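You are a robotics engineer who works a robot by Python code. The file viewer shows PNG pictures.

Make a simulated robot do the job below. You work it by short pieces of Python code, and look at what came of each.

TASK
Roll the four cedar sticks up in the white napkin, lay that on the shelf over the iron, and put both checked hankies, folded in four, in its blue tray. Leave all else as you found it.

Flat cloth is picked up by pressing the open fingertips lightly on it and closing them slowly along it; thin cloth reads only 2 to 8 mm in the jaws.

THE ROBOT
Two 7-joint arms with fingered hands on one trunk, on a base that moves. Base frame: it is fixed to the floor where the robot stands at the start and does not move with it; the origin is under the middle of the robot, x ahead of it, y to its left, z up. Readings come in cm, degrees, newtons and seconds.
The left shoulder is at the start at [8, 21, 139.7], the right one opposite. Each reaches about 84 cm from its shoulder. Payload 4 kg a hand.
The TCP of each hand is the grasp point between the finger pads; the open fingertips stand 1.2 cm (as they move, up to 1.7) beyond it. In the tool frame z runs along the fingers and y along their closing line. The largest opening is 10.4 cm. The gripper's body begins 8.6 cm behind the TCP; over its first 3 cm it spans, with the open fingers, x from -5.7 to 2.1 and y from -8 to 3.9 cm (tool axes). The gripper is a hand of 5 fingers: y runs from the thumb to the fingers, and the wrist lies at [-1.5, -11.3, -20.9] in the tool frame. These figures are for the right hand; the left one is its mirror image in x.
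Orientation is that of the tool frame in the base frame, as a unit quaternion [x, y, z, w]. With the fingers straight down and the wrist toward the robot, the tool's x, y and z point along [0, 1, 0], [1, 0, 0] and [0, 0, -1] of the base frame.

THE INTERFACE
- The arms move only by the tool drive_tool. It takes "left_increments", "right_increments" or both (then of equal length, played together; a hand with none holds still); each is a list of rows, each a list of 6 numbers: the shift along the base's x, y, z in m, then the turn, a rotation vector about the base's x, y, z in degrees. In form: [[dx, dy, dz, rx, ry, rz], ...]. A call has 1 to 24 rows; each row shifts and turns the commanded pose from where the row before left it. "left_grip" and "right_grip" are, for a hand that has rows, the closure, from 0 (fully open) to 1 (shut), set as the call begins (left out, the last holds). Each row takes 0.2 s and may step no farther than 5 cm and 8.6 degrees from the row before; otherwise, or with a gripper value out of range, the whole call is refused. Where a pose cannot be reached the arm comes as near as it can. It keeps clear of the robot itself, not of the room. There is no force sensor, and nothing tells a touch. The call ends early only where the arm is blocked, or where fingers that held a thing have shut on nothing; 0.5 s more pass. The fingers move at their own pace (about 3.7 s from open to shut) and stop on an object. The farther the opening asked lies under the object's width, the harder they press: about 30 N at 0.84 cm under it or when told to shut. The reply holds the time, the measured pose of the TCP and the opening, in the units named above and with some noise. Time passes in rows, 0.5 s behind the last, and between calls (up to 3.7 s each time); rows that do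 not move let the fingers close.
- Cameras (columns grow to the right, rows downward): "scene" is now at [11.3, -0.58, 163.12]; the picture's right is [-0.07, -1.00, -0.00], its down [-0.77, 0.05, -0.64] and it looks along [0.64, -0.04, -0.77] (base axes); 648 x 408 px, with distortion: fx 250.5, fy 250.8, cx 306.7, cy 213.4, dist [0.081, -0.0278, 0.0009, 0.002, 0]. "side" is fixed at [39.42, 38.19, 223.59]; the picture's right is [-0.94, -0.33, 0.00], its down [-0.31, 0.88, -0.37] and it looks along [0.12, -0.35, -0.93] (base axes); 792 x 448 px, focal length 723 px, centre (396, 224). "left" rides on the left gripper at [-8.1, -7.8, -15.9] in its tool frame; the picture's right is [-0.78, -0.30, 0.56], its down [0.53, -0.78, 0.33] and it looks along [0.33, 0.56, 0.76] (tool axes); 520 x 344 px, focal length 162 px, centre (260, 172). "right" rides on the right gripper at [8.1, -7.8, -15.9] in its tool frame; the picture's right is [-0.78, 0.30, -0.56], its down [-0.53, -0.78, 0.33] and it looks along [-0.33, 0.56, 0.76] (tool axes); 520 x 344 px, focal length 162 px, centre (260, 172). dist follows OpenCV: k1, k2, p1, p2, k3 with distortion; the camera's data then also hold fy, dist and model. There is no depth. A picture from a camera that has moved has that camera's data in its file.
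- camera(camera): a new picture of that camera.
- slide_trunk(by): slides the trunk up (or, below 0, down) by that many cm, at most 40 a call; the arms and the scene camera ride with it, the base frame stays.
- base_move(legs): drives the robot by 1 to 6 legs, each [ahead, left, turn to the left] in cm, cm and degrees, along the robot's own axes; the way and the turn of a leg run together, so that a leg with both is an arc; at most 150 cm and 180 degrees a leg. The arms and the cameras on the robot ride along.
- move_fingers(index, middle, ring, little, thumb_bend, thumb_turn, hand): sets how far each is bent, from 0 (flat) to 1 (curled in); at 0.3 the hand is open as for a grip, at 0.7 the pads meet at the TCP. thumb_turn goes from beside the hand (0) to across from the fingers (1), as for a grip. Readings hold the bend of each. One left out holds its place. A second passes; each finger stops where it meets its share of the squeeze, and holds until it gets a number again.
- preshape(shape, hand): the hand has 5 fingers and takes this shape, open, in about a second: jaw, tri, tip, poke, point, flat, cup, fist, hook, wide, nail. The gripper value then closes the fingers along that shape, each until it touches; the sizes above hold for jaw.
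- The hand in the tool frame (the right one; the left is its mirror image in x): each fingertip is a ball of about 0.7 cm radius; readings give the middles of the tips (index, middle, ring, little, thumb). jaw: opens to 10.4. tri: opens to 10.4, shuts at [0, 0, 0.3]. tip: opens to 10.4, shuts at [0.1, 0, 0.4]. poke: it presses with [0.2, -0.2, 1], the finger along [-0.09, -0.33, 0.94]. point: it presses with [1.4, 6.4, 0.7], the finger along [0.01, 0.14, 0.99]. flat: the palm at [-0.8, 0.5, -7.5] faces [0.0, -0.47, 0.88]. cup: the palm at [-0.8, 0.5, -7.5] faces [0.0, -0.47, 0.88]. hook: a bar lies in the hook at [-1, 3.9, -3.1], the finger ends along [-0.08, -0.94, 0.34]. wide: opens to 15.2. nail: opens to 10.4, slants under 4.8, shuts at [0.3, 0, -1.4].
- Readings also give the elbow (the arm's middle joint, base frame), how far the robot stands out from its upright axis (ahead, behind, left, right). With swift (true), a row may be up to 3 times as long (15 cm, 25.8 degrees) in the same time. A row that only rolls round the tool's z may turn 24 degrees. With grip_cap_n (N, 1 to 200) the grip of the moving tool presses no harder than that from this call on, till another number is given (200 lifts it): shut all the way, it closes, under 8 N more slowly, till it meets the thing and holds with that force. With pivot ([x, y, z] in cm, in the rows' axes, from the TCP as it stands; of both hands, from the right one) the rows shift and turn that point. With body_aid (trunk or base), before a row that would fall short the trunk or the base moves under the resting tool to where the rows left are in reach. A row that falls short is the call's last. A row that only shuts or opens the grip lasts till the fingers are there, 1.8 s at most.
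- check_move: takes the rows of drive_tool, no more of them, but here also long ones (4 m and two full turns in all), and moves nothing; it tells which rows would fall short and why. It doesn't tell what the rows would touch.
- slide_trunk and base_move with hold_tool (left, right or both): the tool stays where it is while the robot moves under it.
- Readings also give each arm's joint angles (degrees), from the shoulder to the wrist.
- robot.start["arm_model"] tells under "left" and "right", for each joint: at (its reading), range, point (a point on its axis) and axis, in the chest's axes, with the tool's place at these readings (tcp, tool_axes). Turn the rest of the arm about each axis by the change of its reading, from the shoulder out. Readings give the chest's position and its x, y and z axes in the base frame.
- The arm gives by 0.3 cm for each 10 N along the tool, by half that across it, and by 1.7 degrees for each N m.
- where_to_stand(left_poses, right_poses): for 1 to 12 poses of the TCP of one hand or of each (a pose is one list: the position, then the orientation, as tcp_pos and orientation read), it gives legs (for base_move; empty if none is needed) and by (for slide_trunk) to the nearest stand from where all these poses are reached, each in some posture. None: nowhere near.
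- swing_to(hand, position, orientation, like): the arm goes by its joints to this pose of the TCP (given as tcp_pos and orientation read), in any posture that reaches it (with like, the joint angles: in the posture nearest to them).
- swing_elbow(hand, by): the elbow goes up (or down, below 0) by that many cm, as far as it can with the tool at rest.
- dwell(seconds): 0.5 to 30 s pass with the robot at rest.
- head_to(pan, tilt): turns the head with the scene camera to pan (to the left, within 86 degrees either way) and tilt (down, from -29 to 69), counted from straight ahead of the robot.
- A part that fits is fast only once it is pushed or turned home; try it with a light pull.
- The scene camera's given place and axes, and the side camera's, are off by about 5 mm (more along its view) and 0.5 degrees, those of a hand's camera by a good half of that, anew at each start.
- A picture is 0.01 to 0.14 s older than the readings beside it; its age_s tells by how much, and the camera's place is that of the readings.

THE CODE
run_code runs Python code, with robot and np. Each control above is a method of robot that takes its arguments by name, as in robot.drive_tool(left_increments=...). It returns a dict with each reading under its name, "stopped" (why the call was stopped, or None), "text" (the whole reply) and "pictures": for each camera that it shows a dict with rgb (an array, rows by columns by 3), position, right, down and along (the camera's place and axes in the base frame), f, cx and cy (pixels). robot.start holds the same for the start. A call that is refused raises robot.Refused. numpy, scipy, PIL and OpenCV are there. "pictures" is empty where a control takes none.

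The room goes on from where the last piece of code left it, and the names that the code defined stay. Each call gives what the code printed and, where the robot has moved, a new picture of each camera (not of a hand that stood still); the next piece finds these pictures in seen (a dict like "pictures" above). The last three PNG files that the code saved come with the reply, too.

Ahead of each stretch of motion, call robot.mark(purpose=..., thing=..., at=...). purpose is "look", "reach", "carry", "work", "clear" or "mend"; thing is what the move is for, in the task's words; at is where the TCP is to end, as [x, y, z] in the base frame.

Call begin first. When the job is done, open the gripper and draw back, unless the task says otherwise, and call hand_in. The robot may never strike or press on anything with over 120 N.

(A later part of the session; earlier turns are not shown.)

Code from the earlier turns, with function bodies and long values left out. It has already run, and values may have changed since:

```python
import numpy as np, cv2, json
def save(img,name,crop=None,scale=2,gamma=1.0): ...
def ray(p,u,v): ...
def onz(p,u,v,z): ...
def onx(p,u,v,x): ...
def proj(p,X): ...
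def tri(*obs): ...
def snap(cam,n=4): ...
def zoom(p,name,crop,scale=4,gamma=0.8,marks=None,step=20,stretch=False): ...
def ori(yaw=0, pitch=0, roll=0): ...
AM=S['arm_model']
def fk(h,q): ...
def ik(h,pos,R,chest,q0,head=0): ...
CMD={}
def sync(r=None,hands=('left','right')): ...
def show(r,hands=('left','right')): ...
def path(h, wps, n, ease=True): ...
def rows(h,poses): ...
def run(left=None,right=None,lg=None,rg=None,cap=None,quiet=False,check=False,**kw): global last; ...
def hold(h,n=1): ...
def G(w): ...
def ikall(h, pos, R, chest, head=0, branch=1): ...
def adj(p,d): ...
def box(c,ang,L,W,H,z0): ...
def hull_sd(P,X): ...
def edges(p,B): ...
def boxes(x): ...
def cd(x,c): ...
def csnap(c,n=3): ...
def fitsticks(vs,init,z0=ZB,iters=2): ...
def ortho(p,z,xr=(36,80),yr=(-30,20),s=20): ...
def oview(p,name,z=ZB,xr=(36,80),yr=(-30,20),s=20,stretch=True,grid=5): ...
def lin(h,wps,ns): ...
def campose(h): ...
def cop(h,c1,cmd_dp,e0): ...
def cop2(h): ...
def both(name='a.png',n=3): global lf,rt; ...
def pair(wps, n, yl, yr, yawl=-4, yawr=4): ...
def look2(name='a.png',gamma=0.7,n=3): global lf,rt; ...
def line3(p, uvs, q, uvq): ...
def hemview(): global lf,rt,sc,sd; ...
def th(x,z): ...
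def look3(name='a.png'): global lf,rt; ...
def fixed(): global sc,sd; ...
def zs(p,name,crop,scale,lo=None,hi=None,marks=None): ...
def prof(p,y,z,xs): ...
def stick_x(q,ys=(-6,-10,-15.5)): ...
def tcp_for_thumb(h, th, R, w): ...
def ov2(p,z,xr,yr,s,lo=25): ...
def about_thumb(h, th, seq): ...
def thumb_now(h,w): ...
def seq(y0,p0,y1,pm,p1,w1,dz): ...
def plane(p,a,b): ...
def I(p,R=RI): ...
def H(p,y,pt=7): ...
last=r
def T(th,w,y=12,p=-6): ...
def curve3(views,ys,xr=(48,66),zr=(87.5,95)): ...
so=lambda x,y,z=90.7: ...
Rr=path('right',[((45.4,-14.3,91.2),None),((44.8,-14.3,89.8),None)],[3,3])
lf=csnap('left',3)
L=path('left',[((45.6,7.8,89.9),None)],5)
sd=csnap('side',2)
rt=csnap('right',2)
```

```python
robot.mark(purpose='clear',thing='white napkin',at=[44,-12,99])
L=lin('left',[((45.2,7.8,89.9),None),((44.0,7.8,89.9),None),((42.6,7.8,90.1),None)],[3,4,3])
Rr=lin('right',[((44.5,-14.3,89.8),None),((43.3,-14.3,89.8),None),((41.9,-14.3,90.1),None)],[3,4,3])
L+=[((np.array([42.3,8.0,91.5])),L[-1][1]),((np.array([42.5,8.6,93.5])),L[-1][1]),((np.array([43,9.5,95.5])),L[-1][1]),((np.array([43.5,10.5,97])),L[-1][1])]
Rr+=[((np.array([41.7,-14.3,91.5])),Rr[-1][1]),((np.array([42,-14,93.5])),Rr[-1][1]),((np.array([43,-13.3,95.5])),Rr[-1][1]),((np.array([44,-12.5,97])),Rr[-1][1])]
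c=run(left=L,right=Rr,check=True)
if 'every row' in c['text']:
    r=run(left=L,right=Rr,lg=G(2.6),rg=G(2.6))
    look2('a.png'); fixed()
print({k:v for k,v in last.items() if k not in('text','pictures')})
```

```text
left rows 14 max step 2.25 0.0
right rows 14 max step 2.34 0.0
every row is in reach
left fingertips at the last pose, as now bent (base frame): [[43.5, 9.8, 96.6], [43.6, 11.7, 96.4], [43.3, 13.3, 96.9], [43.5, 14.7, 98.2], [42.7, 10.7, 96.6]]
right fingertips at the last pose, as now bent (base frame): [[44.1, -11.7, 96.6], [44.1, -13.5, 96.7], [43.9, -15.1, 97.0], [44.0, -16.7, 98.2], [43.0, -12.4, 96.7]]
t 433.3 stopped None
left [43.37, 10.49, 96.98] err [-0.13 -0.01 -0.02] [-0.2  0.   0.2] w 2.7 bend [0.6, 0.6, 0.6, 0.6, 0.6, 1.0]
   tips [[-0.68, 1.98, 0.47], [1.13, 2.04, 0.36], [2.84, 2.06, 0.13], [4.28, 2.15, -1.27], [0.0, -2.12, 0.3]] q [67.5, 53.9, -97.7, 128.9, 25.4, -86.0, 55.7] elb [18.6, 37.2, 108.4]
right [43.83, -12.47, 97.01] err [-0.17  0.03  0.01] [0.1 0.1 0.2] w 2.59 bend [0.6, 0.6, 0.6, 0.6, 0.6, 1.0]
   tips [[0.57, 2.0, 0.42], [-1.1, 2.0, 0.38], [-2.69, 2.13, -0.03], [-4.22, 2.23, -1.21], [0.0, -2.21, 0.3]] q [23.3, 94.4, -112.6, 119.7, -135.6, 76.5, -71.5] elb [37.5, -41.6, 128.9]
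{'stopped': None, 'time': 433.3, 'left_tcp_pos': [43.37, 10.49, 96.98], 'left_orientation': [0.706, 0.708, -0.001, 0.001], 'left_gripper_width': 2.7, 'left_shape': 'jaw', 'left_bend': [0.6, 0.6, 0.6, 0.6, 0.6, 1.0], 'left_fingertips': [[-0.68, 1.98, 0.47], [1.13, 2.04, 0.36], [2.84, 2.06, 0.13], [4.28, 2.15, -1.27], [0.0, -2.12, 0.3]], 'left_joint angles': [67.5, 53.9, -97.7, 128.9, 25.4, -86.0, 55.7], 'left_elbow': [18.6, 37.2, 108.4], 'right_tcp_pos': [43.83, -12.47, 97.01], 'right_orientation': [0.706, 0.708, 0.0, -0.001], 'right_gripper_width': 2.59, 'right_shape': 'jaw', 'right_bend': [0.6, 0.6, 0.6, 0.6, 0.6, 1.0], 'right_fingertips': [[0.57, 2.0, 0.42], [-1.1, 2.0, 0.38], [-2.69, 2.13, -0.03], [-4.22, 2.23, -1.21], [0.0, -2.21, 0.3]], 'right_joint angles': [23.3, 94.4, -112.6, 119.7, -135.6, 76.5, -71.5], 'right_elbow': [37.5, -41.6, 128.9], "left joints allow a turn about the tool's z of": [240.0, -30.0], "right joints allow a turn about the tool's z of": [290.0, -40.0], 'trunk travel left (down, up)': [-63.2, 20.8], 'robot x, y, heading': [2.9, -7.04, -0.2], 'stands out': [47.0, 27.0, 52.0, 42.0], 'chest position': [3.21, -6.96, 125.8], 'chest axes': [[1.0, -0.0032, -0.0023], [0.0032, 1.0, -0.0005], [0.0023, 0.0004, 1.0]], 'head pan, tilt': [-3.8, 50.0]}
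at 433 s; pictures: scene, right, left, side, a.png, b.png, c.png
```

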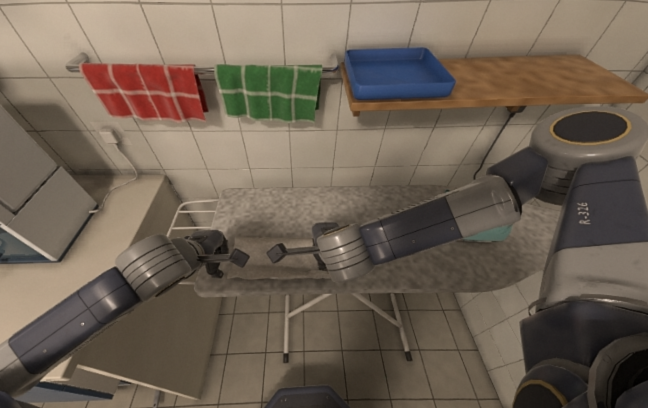

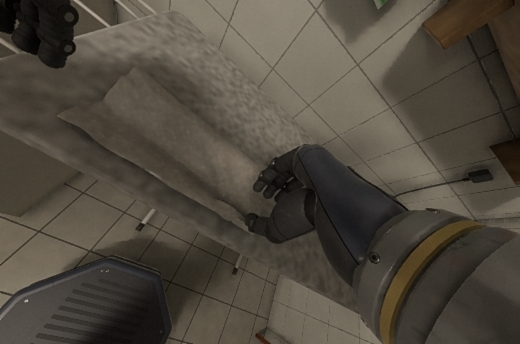

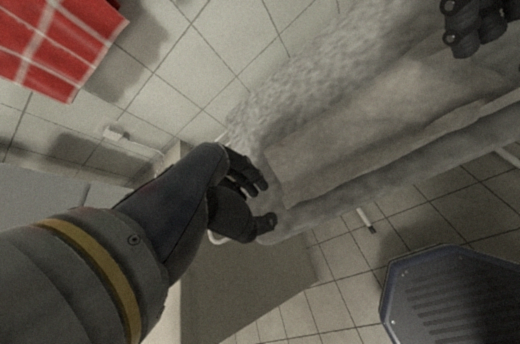

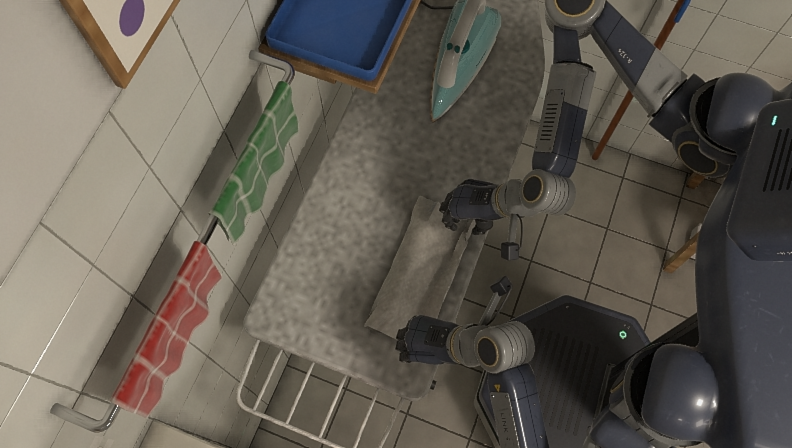

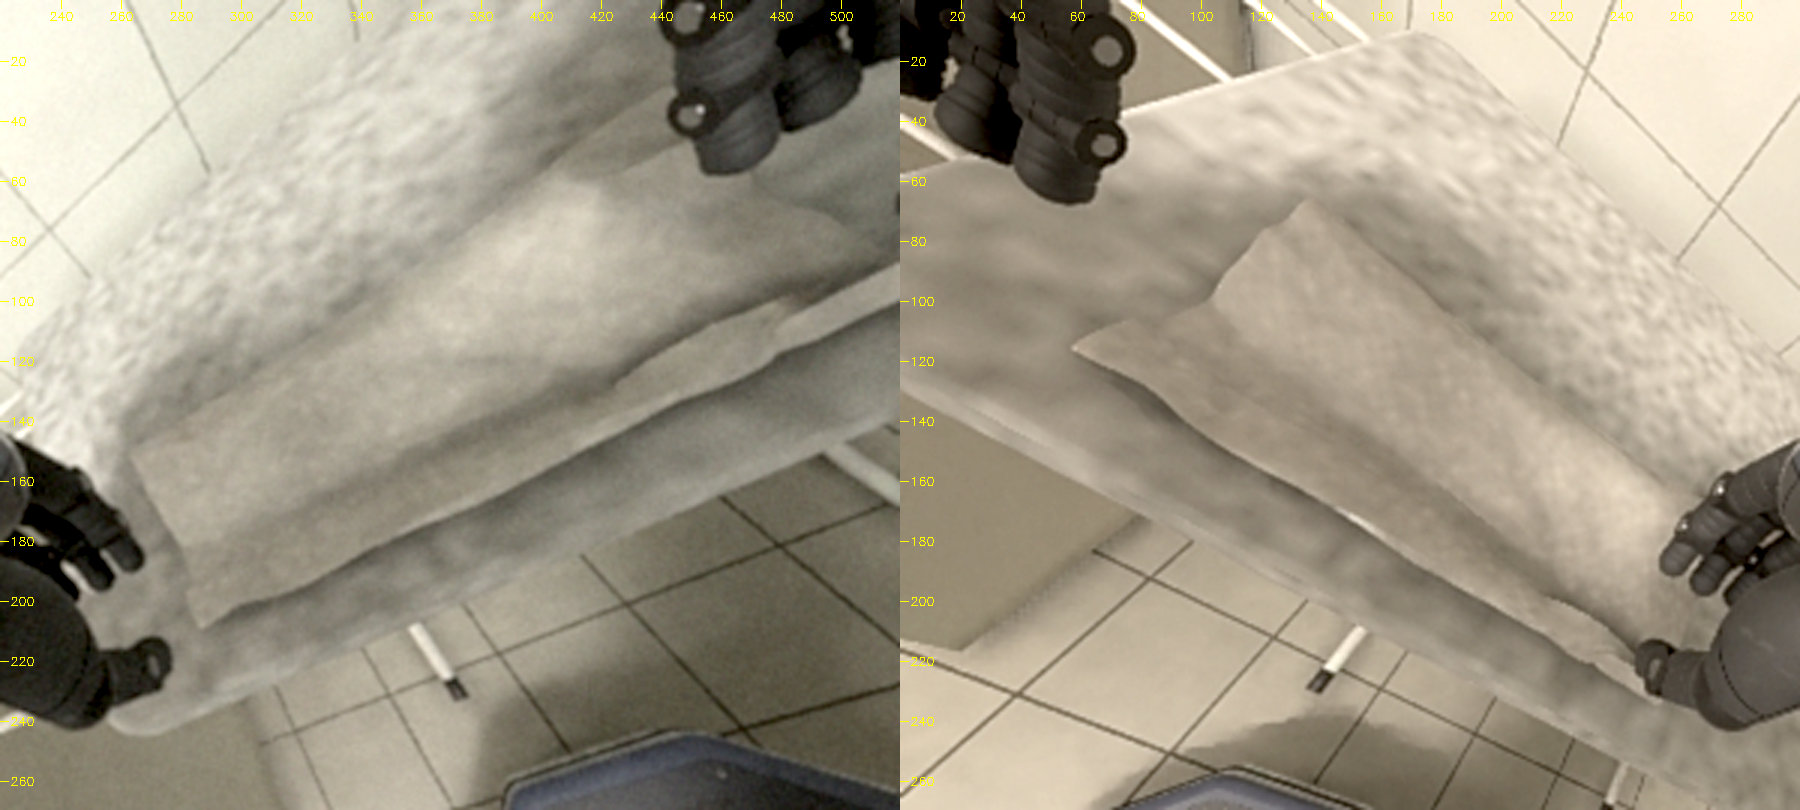

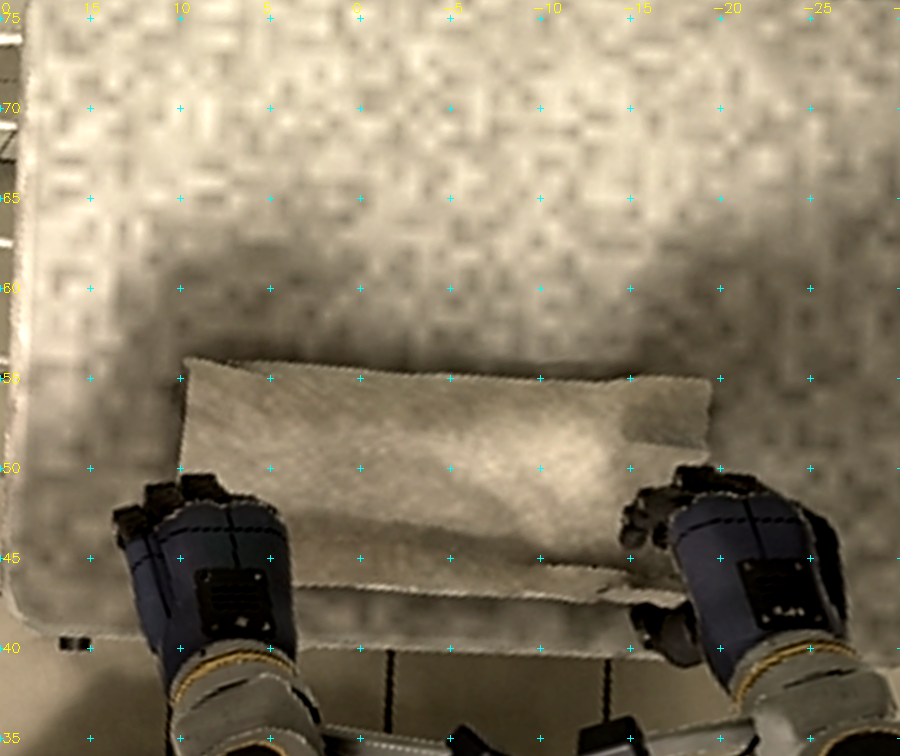

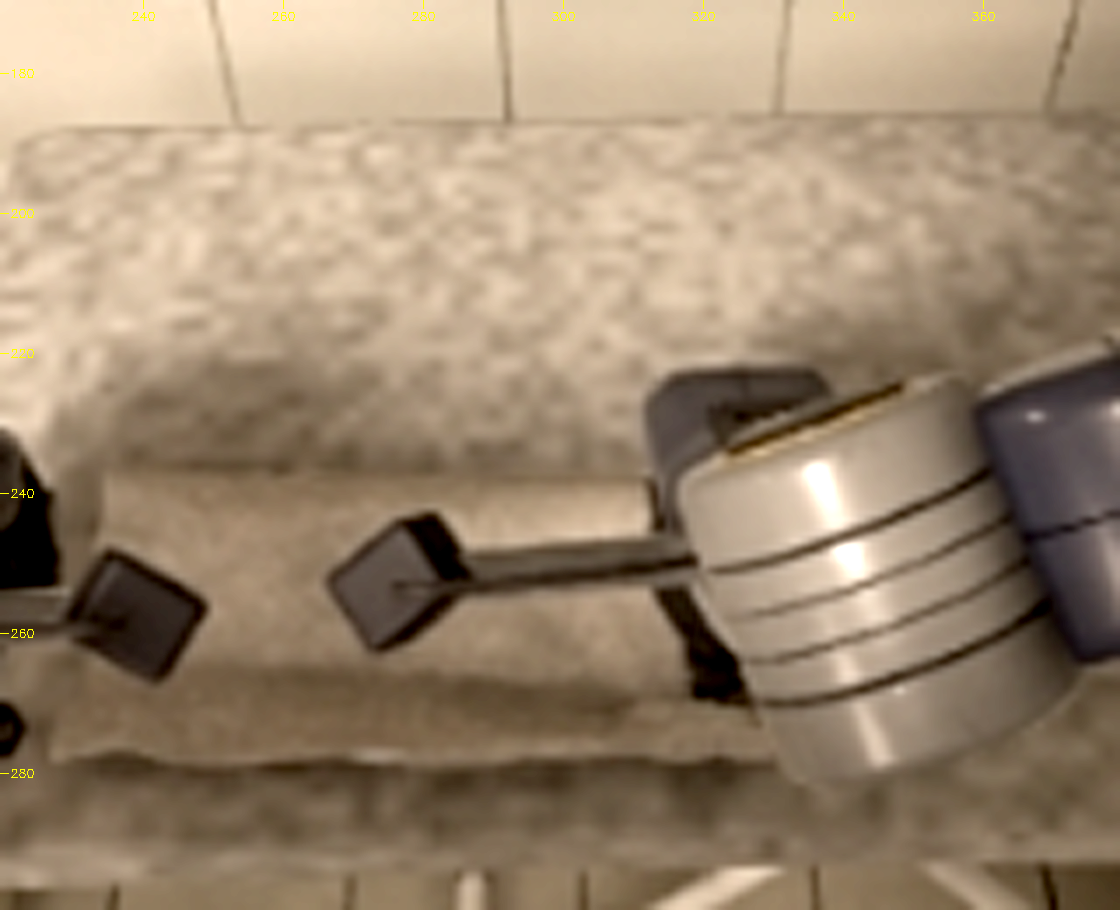

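```python
print(CMD['left'][0],CMD['right'][0],last['time'])
print(np.array(AM['right']['range']))
qr=np.array(last['right_joint angles'])
qg=qr.copy(); qg[4]+=180; qg[5]*=-1; qg[6]+=180
print('good branch now',qg)
for chest in [(3.2,-7,146),(10,-7,146),(10,-20,146),(10,-30,146)]:
  for P in [(70,-60,126),(70,-60,134),(56,-50,136),(73,-31,138)]:
    for pit in (0,15):
        print(chest,P,pit,'flip',ik('right',P,ori(-2,pit),chest,qr)[:3],'good',ik('right',P,ori(-2,pit),chest,[30,60,-70,60,30,-60,50])[:3])
```

```text
[43.5 10.5 97. ] [ 44.  -12.5  97. ] 433.3
[[-107.  107.]
 [ -66.  124.]
 [-147.  147.]
 [   2.  147.]
 [-164.  164.]
 [-115.  115.]
 [-172.  172.]]
good branch now [  23.3   94.4 -112.6  119.7   44.4  -76.5  108.5]
(3.2, -7, 146) (70, -60, 126) 0 flip (array([  57.,   96., -103.,   54.,  -90.,   43., -169.]), 6.91, array([ 26., -54., 149.])) good (array([ 43.,  83., -45.,  22.,  61., -65., -27.]), 0.0, array([ 32., -49., 141.]))
(3.2, -7, 146) (70, -60, 126) 15 flip (array([  63.,   94., -107.,   60.,  -90.,   24., -169.]), 4.66, array([ 23., -55., 149.])) good (array([ 54.,  71., -46.,  44.,  64., -55., -24.]), 0.0, array([ 26., -51., 135.]))
(3.2, -7, 146) (70, -60, 134) 0 flip (array([  58.,  101.,  -94.,   54.,  -90.,   52., -169.]), 7.6, array([ 25., -54., 152.])) good (array([ 40.,  92., -43.,  17.,  61., -72., -27.]), 0.0, array([ 33., -48., 146.]))
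(3.2, -7, 146) (70, -60, 134) 15 flip (array([  64.,   99.,  -97.,   62.,  -90.,   34., -169.]), 5.23, array([ 22., -55., 151.])) good (array([ 53.,  79., -43.,  44.,  64., -62., -21.]), 0.0, array([ 28., -52., 139.]))
(3.2, -7, 146) (56, -50, 136) 0 flip (array([  76.,   97.,  -76.,   83.,  -91.,   68., -169.]), 0.03, array([ 16., -57., 149.])) good (array([ 65.,  77., -49.,  83.,  63., -91.,   5.]), 0.0, array([ 22., -55., 138.]))
(3.2, -7, 146) (56, -50, 136) 15 flip (array([  85.,   89.,  -74.,   95., -102.,   56., -166.]), 0.0, array([ 12., -58., 145.])) good (array([ 74.,  68., -50.,  95.,  61., -77.,   5.]), 0.0, array([ 17., -55., 134.]))
(3.2, -7, 146) (73, -31, 138) 0 flip (array([  31.,  101.,  -81.,   51., -102.,   70., -156.]), 0.0, array([ 35., -45., 152.])) good (array([ 26.,  90., -55.,  51.,  53., -82.,  19.]), 0.0, array([ 37., -42., 145.]))
(3.2, -7, 146) (73, -31, 138) 15 flip (array([  41.,  103.,  -89.,   70., -110.,   53., -138.]), 0.0, array([ 32., -49., 153.])) good (array([ 35.,  83., -58.,  70.,  46., -71.,  29.]), 0.0, array([ 34., -46., 141.]))
(10, -7, 146) (70, -60, 126) 0 flip (array([  68.,   97., -101.,   67.,  -90.,   44., -169.]), 5.41, array([ 27., -56., 150.])) good (array([ 58.,  74., -50.,  50.,  62., -72., -18.]), 0.0, array([ 32., -53., 137.]))
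(10, -7, 146) (70, -60, 126) 15 flip (array([  74.,   97., -107.,   74.,  -90.,   23., -169.]), 3.61, array([ 24., -57., 150.])) good (array([ 66.,  65., -50.,  64.,  63., -60., -19.]), 0.0, array([ 27., -53., 132.]))
(10, -7, 146) (70, -60, 134) 0 flip (array([  68.,  101.,  -91.,   67.,  -90.,   55., -169.]), 6.13, array([ 27., -56., 152.])) good (array([ 56.,  83., -46.,  47.,  63., -80., -17.]), 0.0, array([ 33., -53., 141.]))
(10, -7, 146) (70, -60, 134) 15 flip (array([  76.,  100.,  -95.,   75.,  -90.,   35., -169.]), 4.28, array([ 23., -57., 152.])) good (array([ 64.,  73., -45.,  63.,  64., -68., -16.]), 0.0, array([ 29., -54., 136.]))
(10, -7, 146) (56, -50, 136) 0 flip (array([  86.,   89.,  -66.,   96.,  -96.,   78., -169.]), 0.0, array([ 18., -58., 145.])) good (array([ 75.,  73., -47.,  96.,  67., -96.,   7.]), 0.0, array([ 24., -56., 136.]))
(10, -7, 146) (56, -50, 136) 15 flip (array([  96.,   83.,  -69.,  107., -100.,   61., -168.]), 0.0, array([ 13., -57., 142.])) good (array([ 83.,  63., -47., 107.,  64., -84.,   4.]), 0.0, array([ 19., -54., 131.]))
(10, -7, 146) (73, -31, 138) 0 flip (array([  43.,  102.,  -80.,   73., -102.,   73., -145.]), 0.0, array([ 38., -49., 152.])) good (array([ 36.,  86., -55.,  73.,  55., -89.,  28.]), 0.0, array([ 41., -47., 143.]))
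(10, -7, 146) (73, -31, 138) 15 flip (array([  52.,  106.,  -88.,   89., -112.,   55., -129.]), 0.0, array([ 34., -52., 154.])) good (array([ 43.,  79., -58.,  88.,  45., -78.,  35.]), 0.0, array([ 38., -49., 140.]))
(10, -20, 146) (70, -60, 126) 0 flip (array([  63.,   89.,  -86.,   74., -101.,   57., -165.]), 0.0, array([ 30., -69., 145.])) good (array([ 57.,  70., -59.,  74.,  56., -75.,   7.]), 0.0, array([ 31., -65., 135.]))
(10, -20, 146) (70, -60, 126) 15 flip (array([  70.,   99., -106.,   86., -106.,   26., -146.]), 0.0, array([ 26., -69., 152.])) good (array([ 67.,  63., -65.,  86.,  51., -59.,  10.]), 0.0, array([ 26., -66., 132.]))
(10, -20, 146) (70, -60, 134) 0 flip (array([  61.,   94.,  -76.,   71.,  -99.,   68., -167.]), 0.0, array([ 30., -68., 148.])) good (array([ 54.,  79., -52.,  71.,  59., -84.,   7.]), 0.0, array([ 33., -66., 139.]))
(10, -20, 146) (70, -60, 134) 15 flip (array([  72.,   94.,  -83.,   85., -104.,   47., -158.]), 0.0, array([ 25., -70., 148.])) good (array([ 63.,  71., -55.,  85.,  55., -70.,  10.]), 0.0, array([ 29., -67., 135.]))
(10, -20, 146) (56, -50, 136) 0 flip (array([  76.,   96.,  -69.,  111., -100.,   79., -141.]), 0.0, array([ 23., -70., 148.])) good (array([  64.,   75.,  -52.,  111.,   64., -101.,   32.]), 0.0, array([ 29., -68., 137.]))
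(10, -20, 146) (56, -50, 136) 15 flip (array([  87.,   98.,  -76.,  123., -111.,   59., -132.]), 0.0, array([ 17., -71., 150.])) good (array([ 73.,  67., -55., 123.,  55., -89.,  32.]), 0.0, array([ 24., -67., 133.]))
(10, -20, 146) (73, -31, 138) 0 flip (array([  25.,  106.,  -85.,   71., -105.,   76., -130.]), 0.0, array([ 43., -55., 154.])) good (array([ 19.,  88., -59.,  71.,  49., -92.,  42.]), 0.0, array([ 45., -53., 144.]))
(10, -20, 146) (73, -31, 138) 15 flip (array([  32.,  110.,  -92.,   86., -117.,   64., -112.]), 0.0, array([ 41., -57., 156.])) good (array([ 25.,  82., -62.,  86.,  37., -85.,  50.]), 0.0, array([ 44., -55., 141.]))
(10, -30, 146) (70, -60, 126) 0 flip (array([  55.,   94.,  -93.,   83., -106.,   56., -143.]), 0.0, array([ 33., -77., 149.])) good (array([ 51.,  70., -64.,  83.,  50., -78.,  24.]), 0.0, array([ 34., -74., 135.]))
(10, -30, 146) (70, -60, 126) 15 flip (array([  56.,  113., -119.,   96., -129.,   26., -101.]), 0.0, array([ 32., -75., 159.])) good (array([ 60.,  64., -70.,  95.,  39., -64.,  30.]), 0.0, array([ 29., -75., 132.]))
(10, -30, 146) (70, -60, 134) 0 flip (array([  55.,   98.,  -81.,   81., -102.,   68., -149.]), 0.0, array([ 33., -76., 150.])) good (array([ 47.,  79., -56.,  81.,  55., -87.,  23.]), 0.0, array([ 36., -74., 139.]))
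(10, -30, 146) (70, -60, 134) 15 flip (array([  63.,  105.,  -93.,   95., -112.,   45., -131.]), 0.0, array([ 29., -78., 154.])) good (array([ 56.,  72., -60.,  95.,  47., -74.,  28.]), 0.0, array([ 32., -75., 136.]))
(10, -30, 146) (56, -50, 136) 0 flip (array([  60.,  102.,  -72.,  115., -103.,   82., -120.]), 0.0, array([ 31., -77., 152.])) good (array([  49.,   80.,  -55.,  115.,   60., -106.,   51.]), 0.0, array([ 36., -74., 140.]))
(10, -30, 146) (56, -50, 136) 15 flip (array([  67.,  106.,  -77.,  127., -118.,   70., -106.]), 0.0, array([ 27., -78., 154.])) good (array([ 54.,  73., -59., 127.,  45., -99.,  52.]), 0.0, array([ 33., -75., 136.]))
(10, -30, 146) (73, -31, 138) 0 flip (array([   9.,  106.,  -88.,   62., -107.,   78., -123.]), 0.0, array([ 46., -57., 155.])) good (array([  4.,  90., -61.,  62.,  45., -93.,  48.]), 0.0, array([ 47., -55., 145.]))
(10, -30, 146) (73, -31, 138) 15 flip (array([  14.,  110.,  -95.,   78., -119.,   70., -105.]), 0.0, array([ 45., -59., 156.])) good (array([  9.,  85., -64.,  77.,  33., -88.,  57.]), 0.0, array([ 47., -57., 143.]))
at 433 s; pictures: none, as the robot has not moved
```

```python
chest=np.array(last['chest position'])
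def hand_pts(h,p,R):
    s=1 if h=='right' else -1
    loc=np.array([[0,0,1.2],[8.1*s,-7.8,-15.9],[-5.8*s,4,-8],[2.4*s,4,-8],[-5.8*s,-8,-10],[2.4*s,-8,-10],[0,7,0],[0,-7,0],[-1.5*s,-11.3,-20.9]])
    return p+R.apply(loc)
for st,en in [((46,-14,104),(52,-6,102)),((48,-20,106),(52,-6,102)),((44,-12.5,97),(52,-6,102))]:
    q0=ik('right',st,ori(0,0),chest,qr)[0]; q1=ik('right',en,ori(-2,0),chest,[45,55,-80,100,25,-75,55])[0]
    print(st,q0,q1)
    for s in np.linspace(0,1,9):
        p,R,pts=fk('right',q0+(q1-q0)*s); hp=hand_pts('right',p+chest,R)
        print('  ',(p+chest).round(0),'min z',hp[:,2].min().round(0),'max y',hp[:,1].max().round(0),'x',hp[:,0].min().round(0),hp[:,0].max().round(0),'elb',(pts[3]+chest).round(0))
```

```text
(46, -14, 104) [  31.  103. -100.  119. -122.   76.  -83.] [ 12.  65. -73.  98.  29. -99.  72.]
   [ 47. -14. 104.] min z 103.0 max y -6.0 x 35.0 54.0 elb [ 35. -45. 133.]
   [ 39.  -1. 106.] min z 102.0 max y -1.0 x 33.0 46.0 elb [ 36. -44. 130.]
   [ 35.   8. 114.] min z 108.0 max y 9.0 x 30.0 44.0 elb [ 37. -43. 128.]
   [ 38.  12. 125.] min z 118.0 max y 15.0 x 32.0 46.0 elb [ 37. -42. 125.]
   [ 46.  11. 132.] min z 121.0 max y 16.0 x 36.0 49.0 elb [ 38. -41. 123.]
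   [ 55.   6. 131.] min z 118.0 max y 13.0 x 38.0 57.0 elb [ 38. -39. 120.]
   [ 61.   1. 123.] min z 119.0 max y 6.0 x 39.0 62.0 elb [ 38. -38. 118.]
   [ 60.  -3. 112.] min z 108.0 max y 2.0 x 40.0 65.0 elb [ 38. -37. 115.]
   [ 52.  -6. 102.] min z 101.0 max y 2.0 x 41.0 59.0 elb [ 37. -35. 113.]
(48, -20, 106) [  45.  105.  -96.  120. -117.   69.  -96.] [ 12.  65. -73.  98.  29. -99.  72.]
   [ 48. -19. 106.] min z 105.0 max y -12.0 x 37.0 55.0 elb [ 30. -50. 134.]
   [ 43.  -5. 109.] min z 106.0 max y -4.0 x 36.0 49.0 elb [ 32. -49. 131.]
   [ 40.   5. 119.] min z 112.0 max y 6.0 x 34.0 47.0 elb [ 34. -47. 129.]
   [ 43.   7. 130.] min z 121.0 max y 11.0 x 36.0 49.0 elb [ 35. -46. 126.]
   [ 51.   5. 135.] min z 123.0 max y 11.0 x 39.0 52.0 elb [ 36. -44. 123.]
   [ 59.   1. 133.] min z 119.0 max y 8.0 x 40.0 60.0 elb [ 37. -42. 120.]
   [ 63.  -3. 123.] min z 119.0 max y 2.0 x 40.0 65.0 elb [ 37. -40. 118.]
   [ 60.  -5. 112.] min z 108.0 max y 1.0 x 41.0 66.0 elb [ 37. -38. 115.]
   [ 52.  -6. 102.] min z 101.0 max y 2.0 x 41.0 59.0 elb [ 37. -35. 113.]
(44, -12.5, 97) [  24.   94. -113.  119. -135.   76.  -72.] [ 12.  65. -73.  98.  29. -99.  72.]
   [ 44. -13.  97.] min z 95.0 max y -5.0 x 33.0 51.0 elb [ 37. -42. 129.]
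   [36. -1. 98.] min z 94.0 max y -1.0 x 30.0 43.0 elb [ 38. -41. 127.]
   [ 31.   9. 106.] min z 100.0 max y 10.0 x 28.0 41.0 elb [ 38. -40. 125.]
   [ 34.  14. 118.] min z 111.0 max y 16.0 x 28.0 44.0 elb [ 38. -40. 123.]
   [ 43.  13. 126.] min z 115.0 max y 19.0 x 32.0 46.0 elb [ 38. -39. 121.]
   [ 53.   9. 126.] min z 114.0 max y 15.0 x 37.0 55.0 elb [ 38. -38. 119.]
   [ 59.   3. 120.] min z 116.0 max y 8.0 x 38.0 61.0 elb [ 38. -37. 117.]
   [ 59.  -2. 110.] min z 107.0 max y 3.0 x 39.0 65.0 elb [ 37. -36. 115.]
   [ 52.  -6. 102.] min z 101.0 max y 2.0 x 41.0 59.0 elb [ 37. -35. 113.]
at 433 s; pictures: none, as the robot has not moved
```

```python
robot.mark(purpose='clear',thing='white napkin',at=[44,30,106])
L=path('left',[((44,30,106),ori(0,5))],8)
Rr=path('right',[((46,-13,104),None)],8)
c=run(left=L,right=Rr,check=True)
if 'every row' in c['text']:
    r=run(left=L,right=Rr,lg=G(3.6),rg=G(9))
    robot.mark(purpose='reach',thing='rolled white napkin',at=[51,-5.5,101])
    q1=ik('right',(51,-5.5,101),ori(-2,3),chest,[45,60,-80,100,25,-75,55])[0]; print(q1)
    try:
        r=robot.swing_to(hand='right',position=[51,-5.5,101],orientation=ori(-2,3).as_quat().tolist(),like=q1.tolist())
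        last=r; print(r['text'][:600]); CMD['right']=[np.array([51,-5.5,101.]),ori(-2,3)]; show(r)
    except robot.Refused as e:
        print('refused',e)
```

```text
left rows 8 max step 3.19 0.74
right rows 8 max step 1.08 0.0
every row is in reach
left fingertips at the last pose, as now bent (base frame): [[45.9, 29.4, 105.8], [46.0, 31.1, 105.8], [45.9, 32.8, 106.1], [45.9, 34.3, 107.4], [41.8, 30.0, 105.5]]
right fingertips at the last pose, as now bent (base frame): [[47.9, -12.3, 103.6], [47.9, -14.0, 103.6], [48.0, -15.6, 104.0], [48.1, -17.2, 105.2], [43.8, -12.9, 103.7]]
t 435.8 stopped None
left [43.88, 30.03, 105.99] err [-0.12  0.03 -0.01] [-0.3  0.3 -0.1] w 3.7 bend [0.56, 0.56, 0.56, 0.56, 0.56, 1.0]
   tips [[-0.52, 2.58, 0.38], [1.15, 2.5, 0.39], [2.84, 2.57, 0.09], [4.23, 2.66, -1.13], [-0.03, -2.62, 0.23]] q [99.8, 69.8, -77.1, 120.4, 67.0, -70.5, 16.2] elb [4.4, 41.2, 114.9]
right [45.89, -12.93, 103.95] err [-0.11  0.07 -0.05] [0.1 0.1 0.2] w 9.26 bend [0.35, 0.35, 0.35, 0.37, 0.34, 0.98]
   tips [[0.57, 5.24, 0.4], [-1.03, 5.27, 0.38], [-2.72, 5.27, -0.04], [-4.2, 5.12, -1.56], [-0.07, -5.35, 0.31]] q [27.9, 104.2, -100.6, 118.9, -120.6, 76.1, -81.6] elb [35.5, -43.4, 133.4]
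[ 11.  63. -77. 101.  25. -99.  75.]
time: 440.9
left_tcp_pos: [43.87, 29.97, 105.99]
left_orientation: [0.707, 0.706, 0.027, 0.031]
left_gripper_width: 3.7
left_shape: jaw
left_bend: [0.56, 0.56, 0.56, 0.56, 0.56, 1.0]
left_fingertips: [[-0.52, 2.58, 0.38], [1.15, 2.5, 0.39], [2.84, 2.57, 0.09], [4.23, 2.66, -1.13], [-0.03, -2.62, 0.23]]
left_joint angles: [99.8, 70.0, -77.1, 120.6, 67.0, -70.5, 16.5]
left_elbow: [4.4, 41.3, 115.0]
right_tcp_pos: [51.05, -5.45, 100.97]
right_orientation: [0.719, 0.694, 0.017, 0.02]
right_gripper_width: 9.29
right_shape: jaw
right_bend: [0.35, 0.35, 0.35, 0.37, 0.34, 0.98]
right_fingertips: [[0.5
t 440.9 stopped None
left [43.87, 29.97, 105.99] err [-0.13 -0.03 -0.01] [-0.3  0.3 -0.1] w 3.7 bend [0.56, 0.56, 0.56, 0.56, 0.56, 1.0]
   tips [[-0.52, 2.58, 0.38], [1.15, 2.5, 0.39], [2.84, 2.57, 0.09], [4.23, 2.66, -1.13], [-0.03, -2.62, 0.23]] q [99.8, 70.0, -77.1, 120.6, 67.0, -70.5, 16.5] elb [4.4, 41.3, 115.0]
right [51.05, -5.45, 100.97] err [ 0.05  0.05 -0.03] [-0.2  0.  -0. ] w 9.29 bend [0.35, 0.35, 0.35, 0.37, 0.34, 0.98]
   tips [[0.57, 5.24, 0.4], [-1.03, 5.27, 0.38], [-2.72, 5.27, -0.04], [-4.2, 5.12, -1.56], [-0.07, -5.35, 0.31]] q [10.1, 60.9, -74.0, 100.9, 22.1, -100.8, 72.7] elb [36.1, -34.6, 110.6]
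at 441 s; pictures: scene, right, left, side
```

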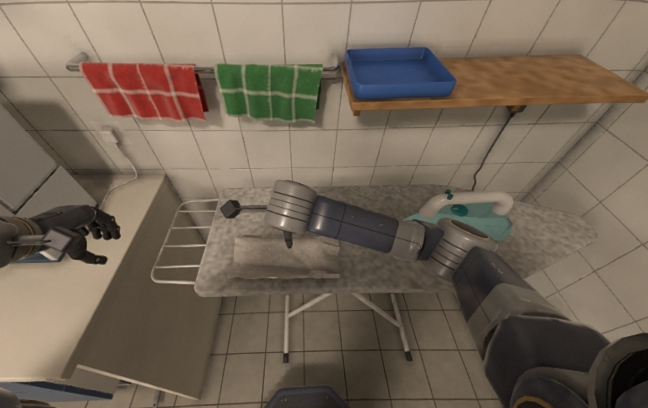

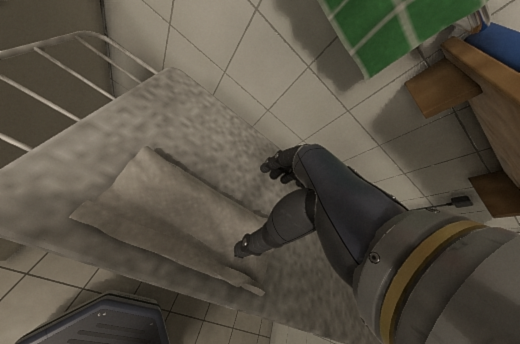

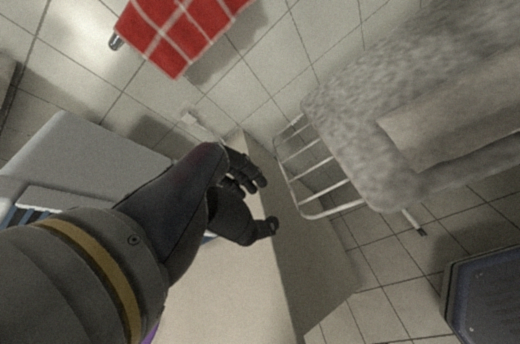

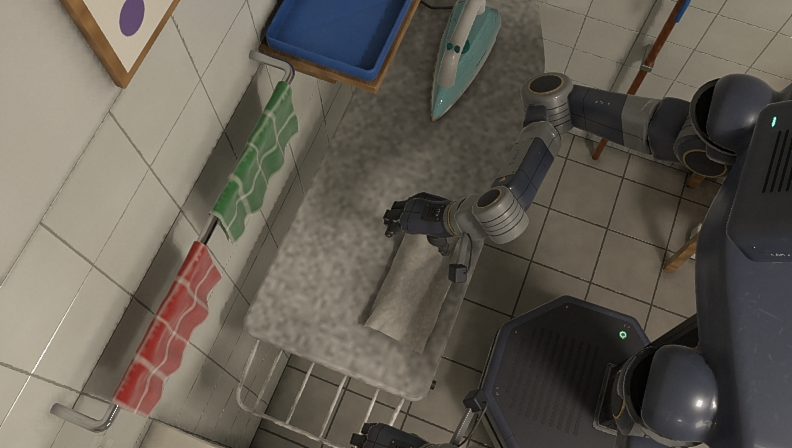

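```python
lf=csnap('left',4); rt=csnap('right',4); sc=csnap('scene',4); sd=csnap('side',3)
zoom(lf,'a.png',(350,40,520,210),7,stretch=True,gamma=1.0,step=10)
zoom(rt,'b.png',(50,120,300,310),6,stretch=True,gamma=1.0)
zoom(sc,'c.png',(220,215,360,295),9,stretch=True,gamma=1.0,step=10)
```

```text
at 441 s; pictures: a.png, b.png, c.png
```

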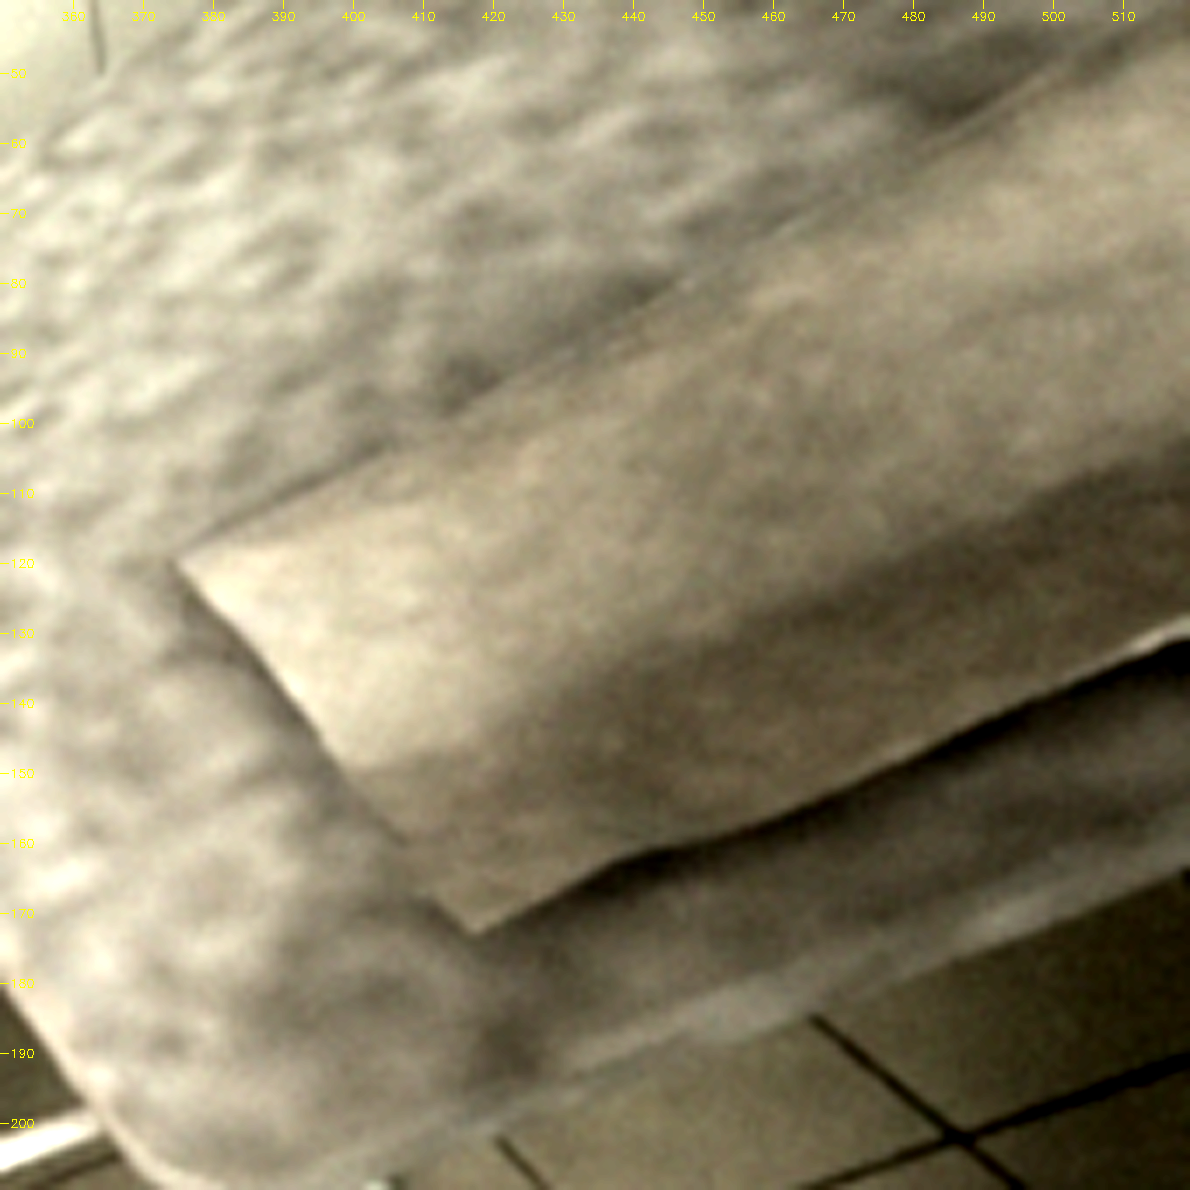

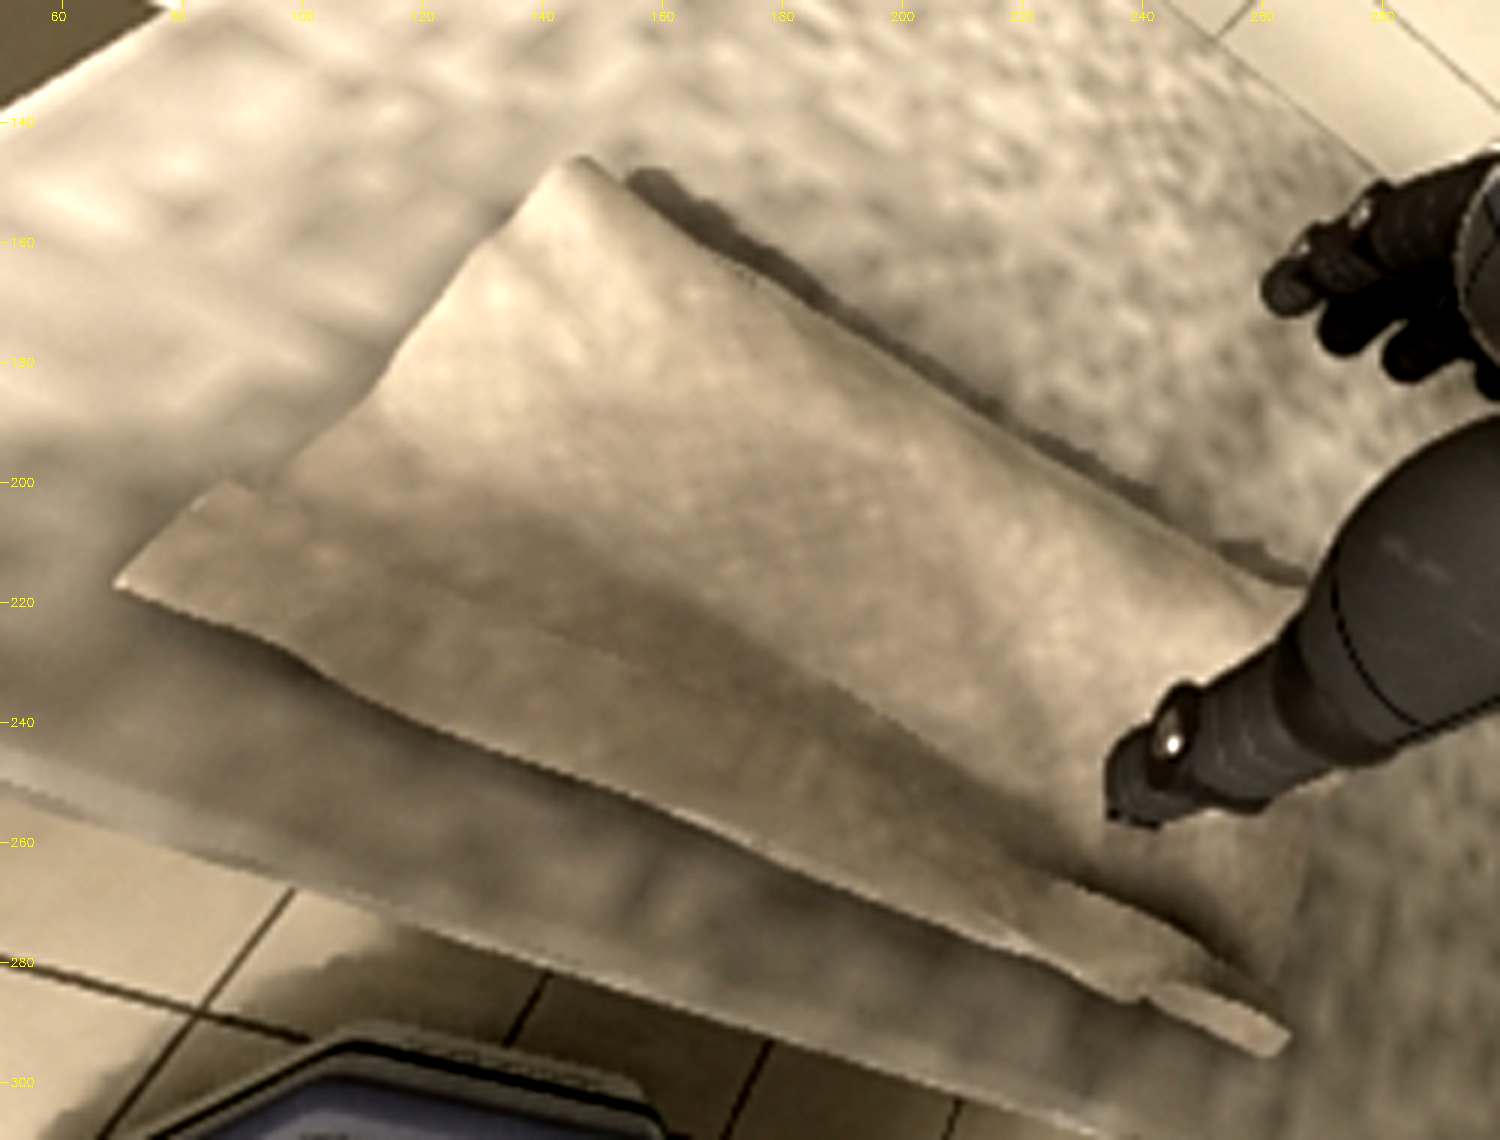

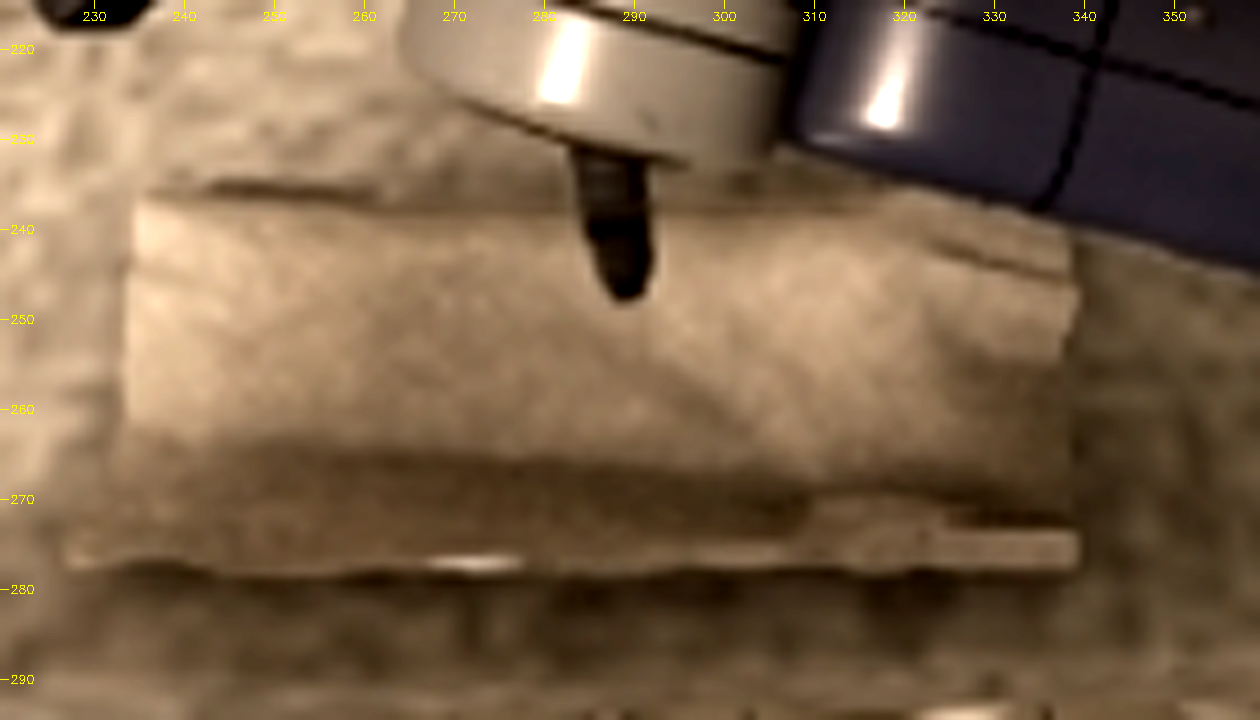

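```python
def tang(p,uvs,y=-3):
    out=[]
    for z in (88.2,89.5,90.8,92):
        P=np.array([onz(p,u,v,z) for u,v in uvs]); o=np.argsort(P[:,1]); out.append(round(float(np.interp(y,P[o,1],P[o,0])),2))
    return out
for y in (2,-4,-10):
    print('y',y)
    print(' far  rt',tang(rt,[(147,146),(166,160),(200,181),(235,203),(266,218)],y))
    print(' far  sc',tang(sc,[(235,236.5),(262,237.7),(280,238),(300,238),(315,238)],y))
    print(' far  lf',tang(lf,[(375,120),(410,101),(446,81),(480,62),(498,51)],y))
    print(' brow rt',tang(rt,[(120,203),(150,213),(180,230),(210,248),(235,262)],y))
    print(' brow sc',tang(sc,[(245,264),(265,264.5),(285,265.5),(305,267),(320,268)],y))
    print(' brow lf',tang(lf,[(420,142),(445,131),(475,121),(500,110),(519,102)],y))
    print(' edge rt',tang(rt,[(68,217),(120,241),(160,255),(200,272),(236,286)],y))
    print(' edge sc',tang(sc,[(227,277.5),(250,278.5),(280,278),(310,277.5),(339,278)],y))
oview(sd,'b.png',88.2,(38,62),(-25,15),30,True)
```

```text
y 2
 far  rt [55.94, 55.32, 54.7, 54.13]
 far  sc [56.05, 55.16, 54.27, 53.45]
 far  lf [56.31, 55.39, 54.47, 53.62]
 brow rt [47.48, 47.25, 47.02, 46.8]
 brow sc [47.39, 46.69, 45.99, 45.34]
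 brow lf [47.47, 46.76, 46.13, 45.59]
 edge rt [43.39, 43.34, 43.3, 43.26]
 edge sc [43.44, 42.81, 42.19, 41.61]
y -4
 far  rt [55.47, 54.85, 54.23, 53.66]
 far  sc [55.59, 54.69, 53.8, 52.97]
 far  lf [55.81, 54.89, 53.97, 53.14]
 brow rt [46.65, 46.41, 46.17, 45.95]
 brow sc [46.67, 45.97, 45.28, 44.63]
 brow lf [46.65, 46.18, 45.7, 45.27]
 edge rt [43.04, 42.99, 42.94, 42.9]
 edge sc [43.15, 42.52, 41.89, 41.31]
y -10
 far  rt [55.27, 54.7, 54.14, 53.61]
 far  sc [55.21, 54.32, 53.43, 52.6]
 far  lf [55.52, 54.7, 53.88, 53.12]
 brow rt [45.85, 45.62, 45.4, 45.26]
 brow sc [45.81, 45.11, 44.42, 43.77]
 brow lf [46.65, 46.18, 45.7, 45.27]
 edge rt [42.69, 42.65, 42.61, 42.57]
 edge sc [42.89, 42.26, 41.63, 41.05]
at 441 s; pictures: b.png
```

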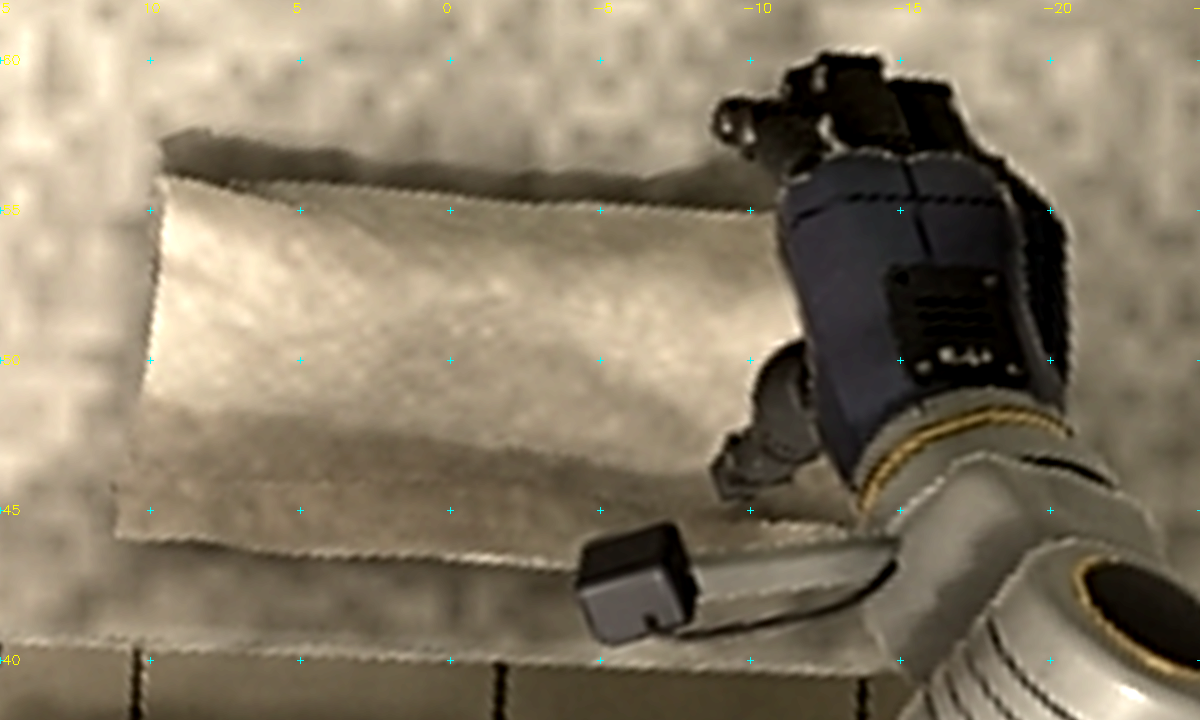

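```python
robot.mark(purpose='reach',thing='rolled white napkin',at=[51.8,-4.5,89.3])
Rr=path('right',[((51.7,-4.6,93),ori(-3,1)),((51.75,-4.5,89.3),ori(-3,0.5))],[5,5])
r=run(right=Rr,rg=G(8.3))
r=run(right=hold('right',9),rg=1,cap=10)
rt=csnap('right',2); zoom(rt,'a.png',(40,40,320,300),5,stretch=True,gamma=0.9)
sd=csnap('side',2); oview(sd,'b.png',88.2,(38,62),(-25,15),30,True)
```

```text
t 443.2 stopped None
right [51.79, -4.52, 89.27] err [ 0.04 -0.02 -0.03] [-0.1 -0.2  0.1] w 8.34 bend [0.38, 0.38, 0.38, 0.39, 0.38, 0.98]
   tips [[0.53, 4.88, 0.39], [-1.07, 4.79, 0.42], [-2.68, 4.94, 0.02], [-4.2, 4.97, -1.53], [0.03, -4.99, 0.36]] q [11.2, 50.4, -83.3, 89.1, 13.4, -85.5, 76.5] elb [33.0, -34.5, 106.5]
t 448.2 stopped None
right [51.78, -4.52, 89.35] err [ 0.03 -0.02  0.05] [-0.1 -0.1  0.1] w 4.1 bend [0.62, 0.63, 0.64, 0.44, 0.45, 0.99]
   tips [[0.67, 1.74, 0.46], [-1.08, 1.56, 0.54], [-2.82, 1.52, 0.11], [-4.3, 4.29, -1.36], [0.09, -4.63, 0.33]] q [11.3, 50.5, -83.2, 89.2, 13.6, -85.6, 76.4] elb [33.0, -34.6, 106.5]
at 448 s; pictures: scene, right, side, a.png, b.png
```

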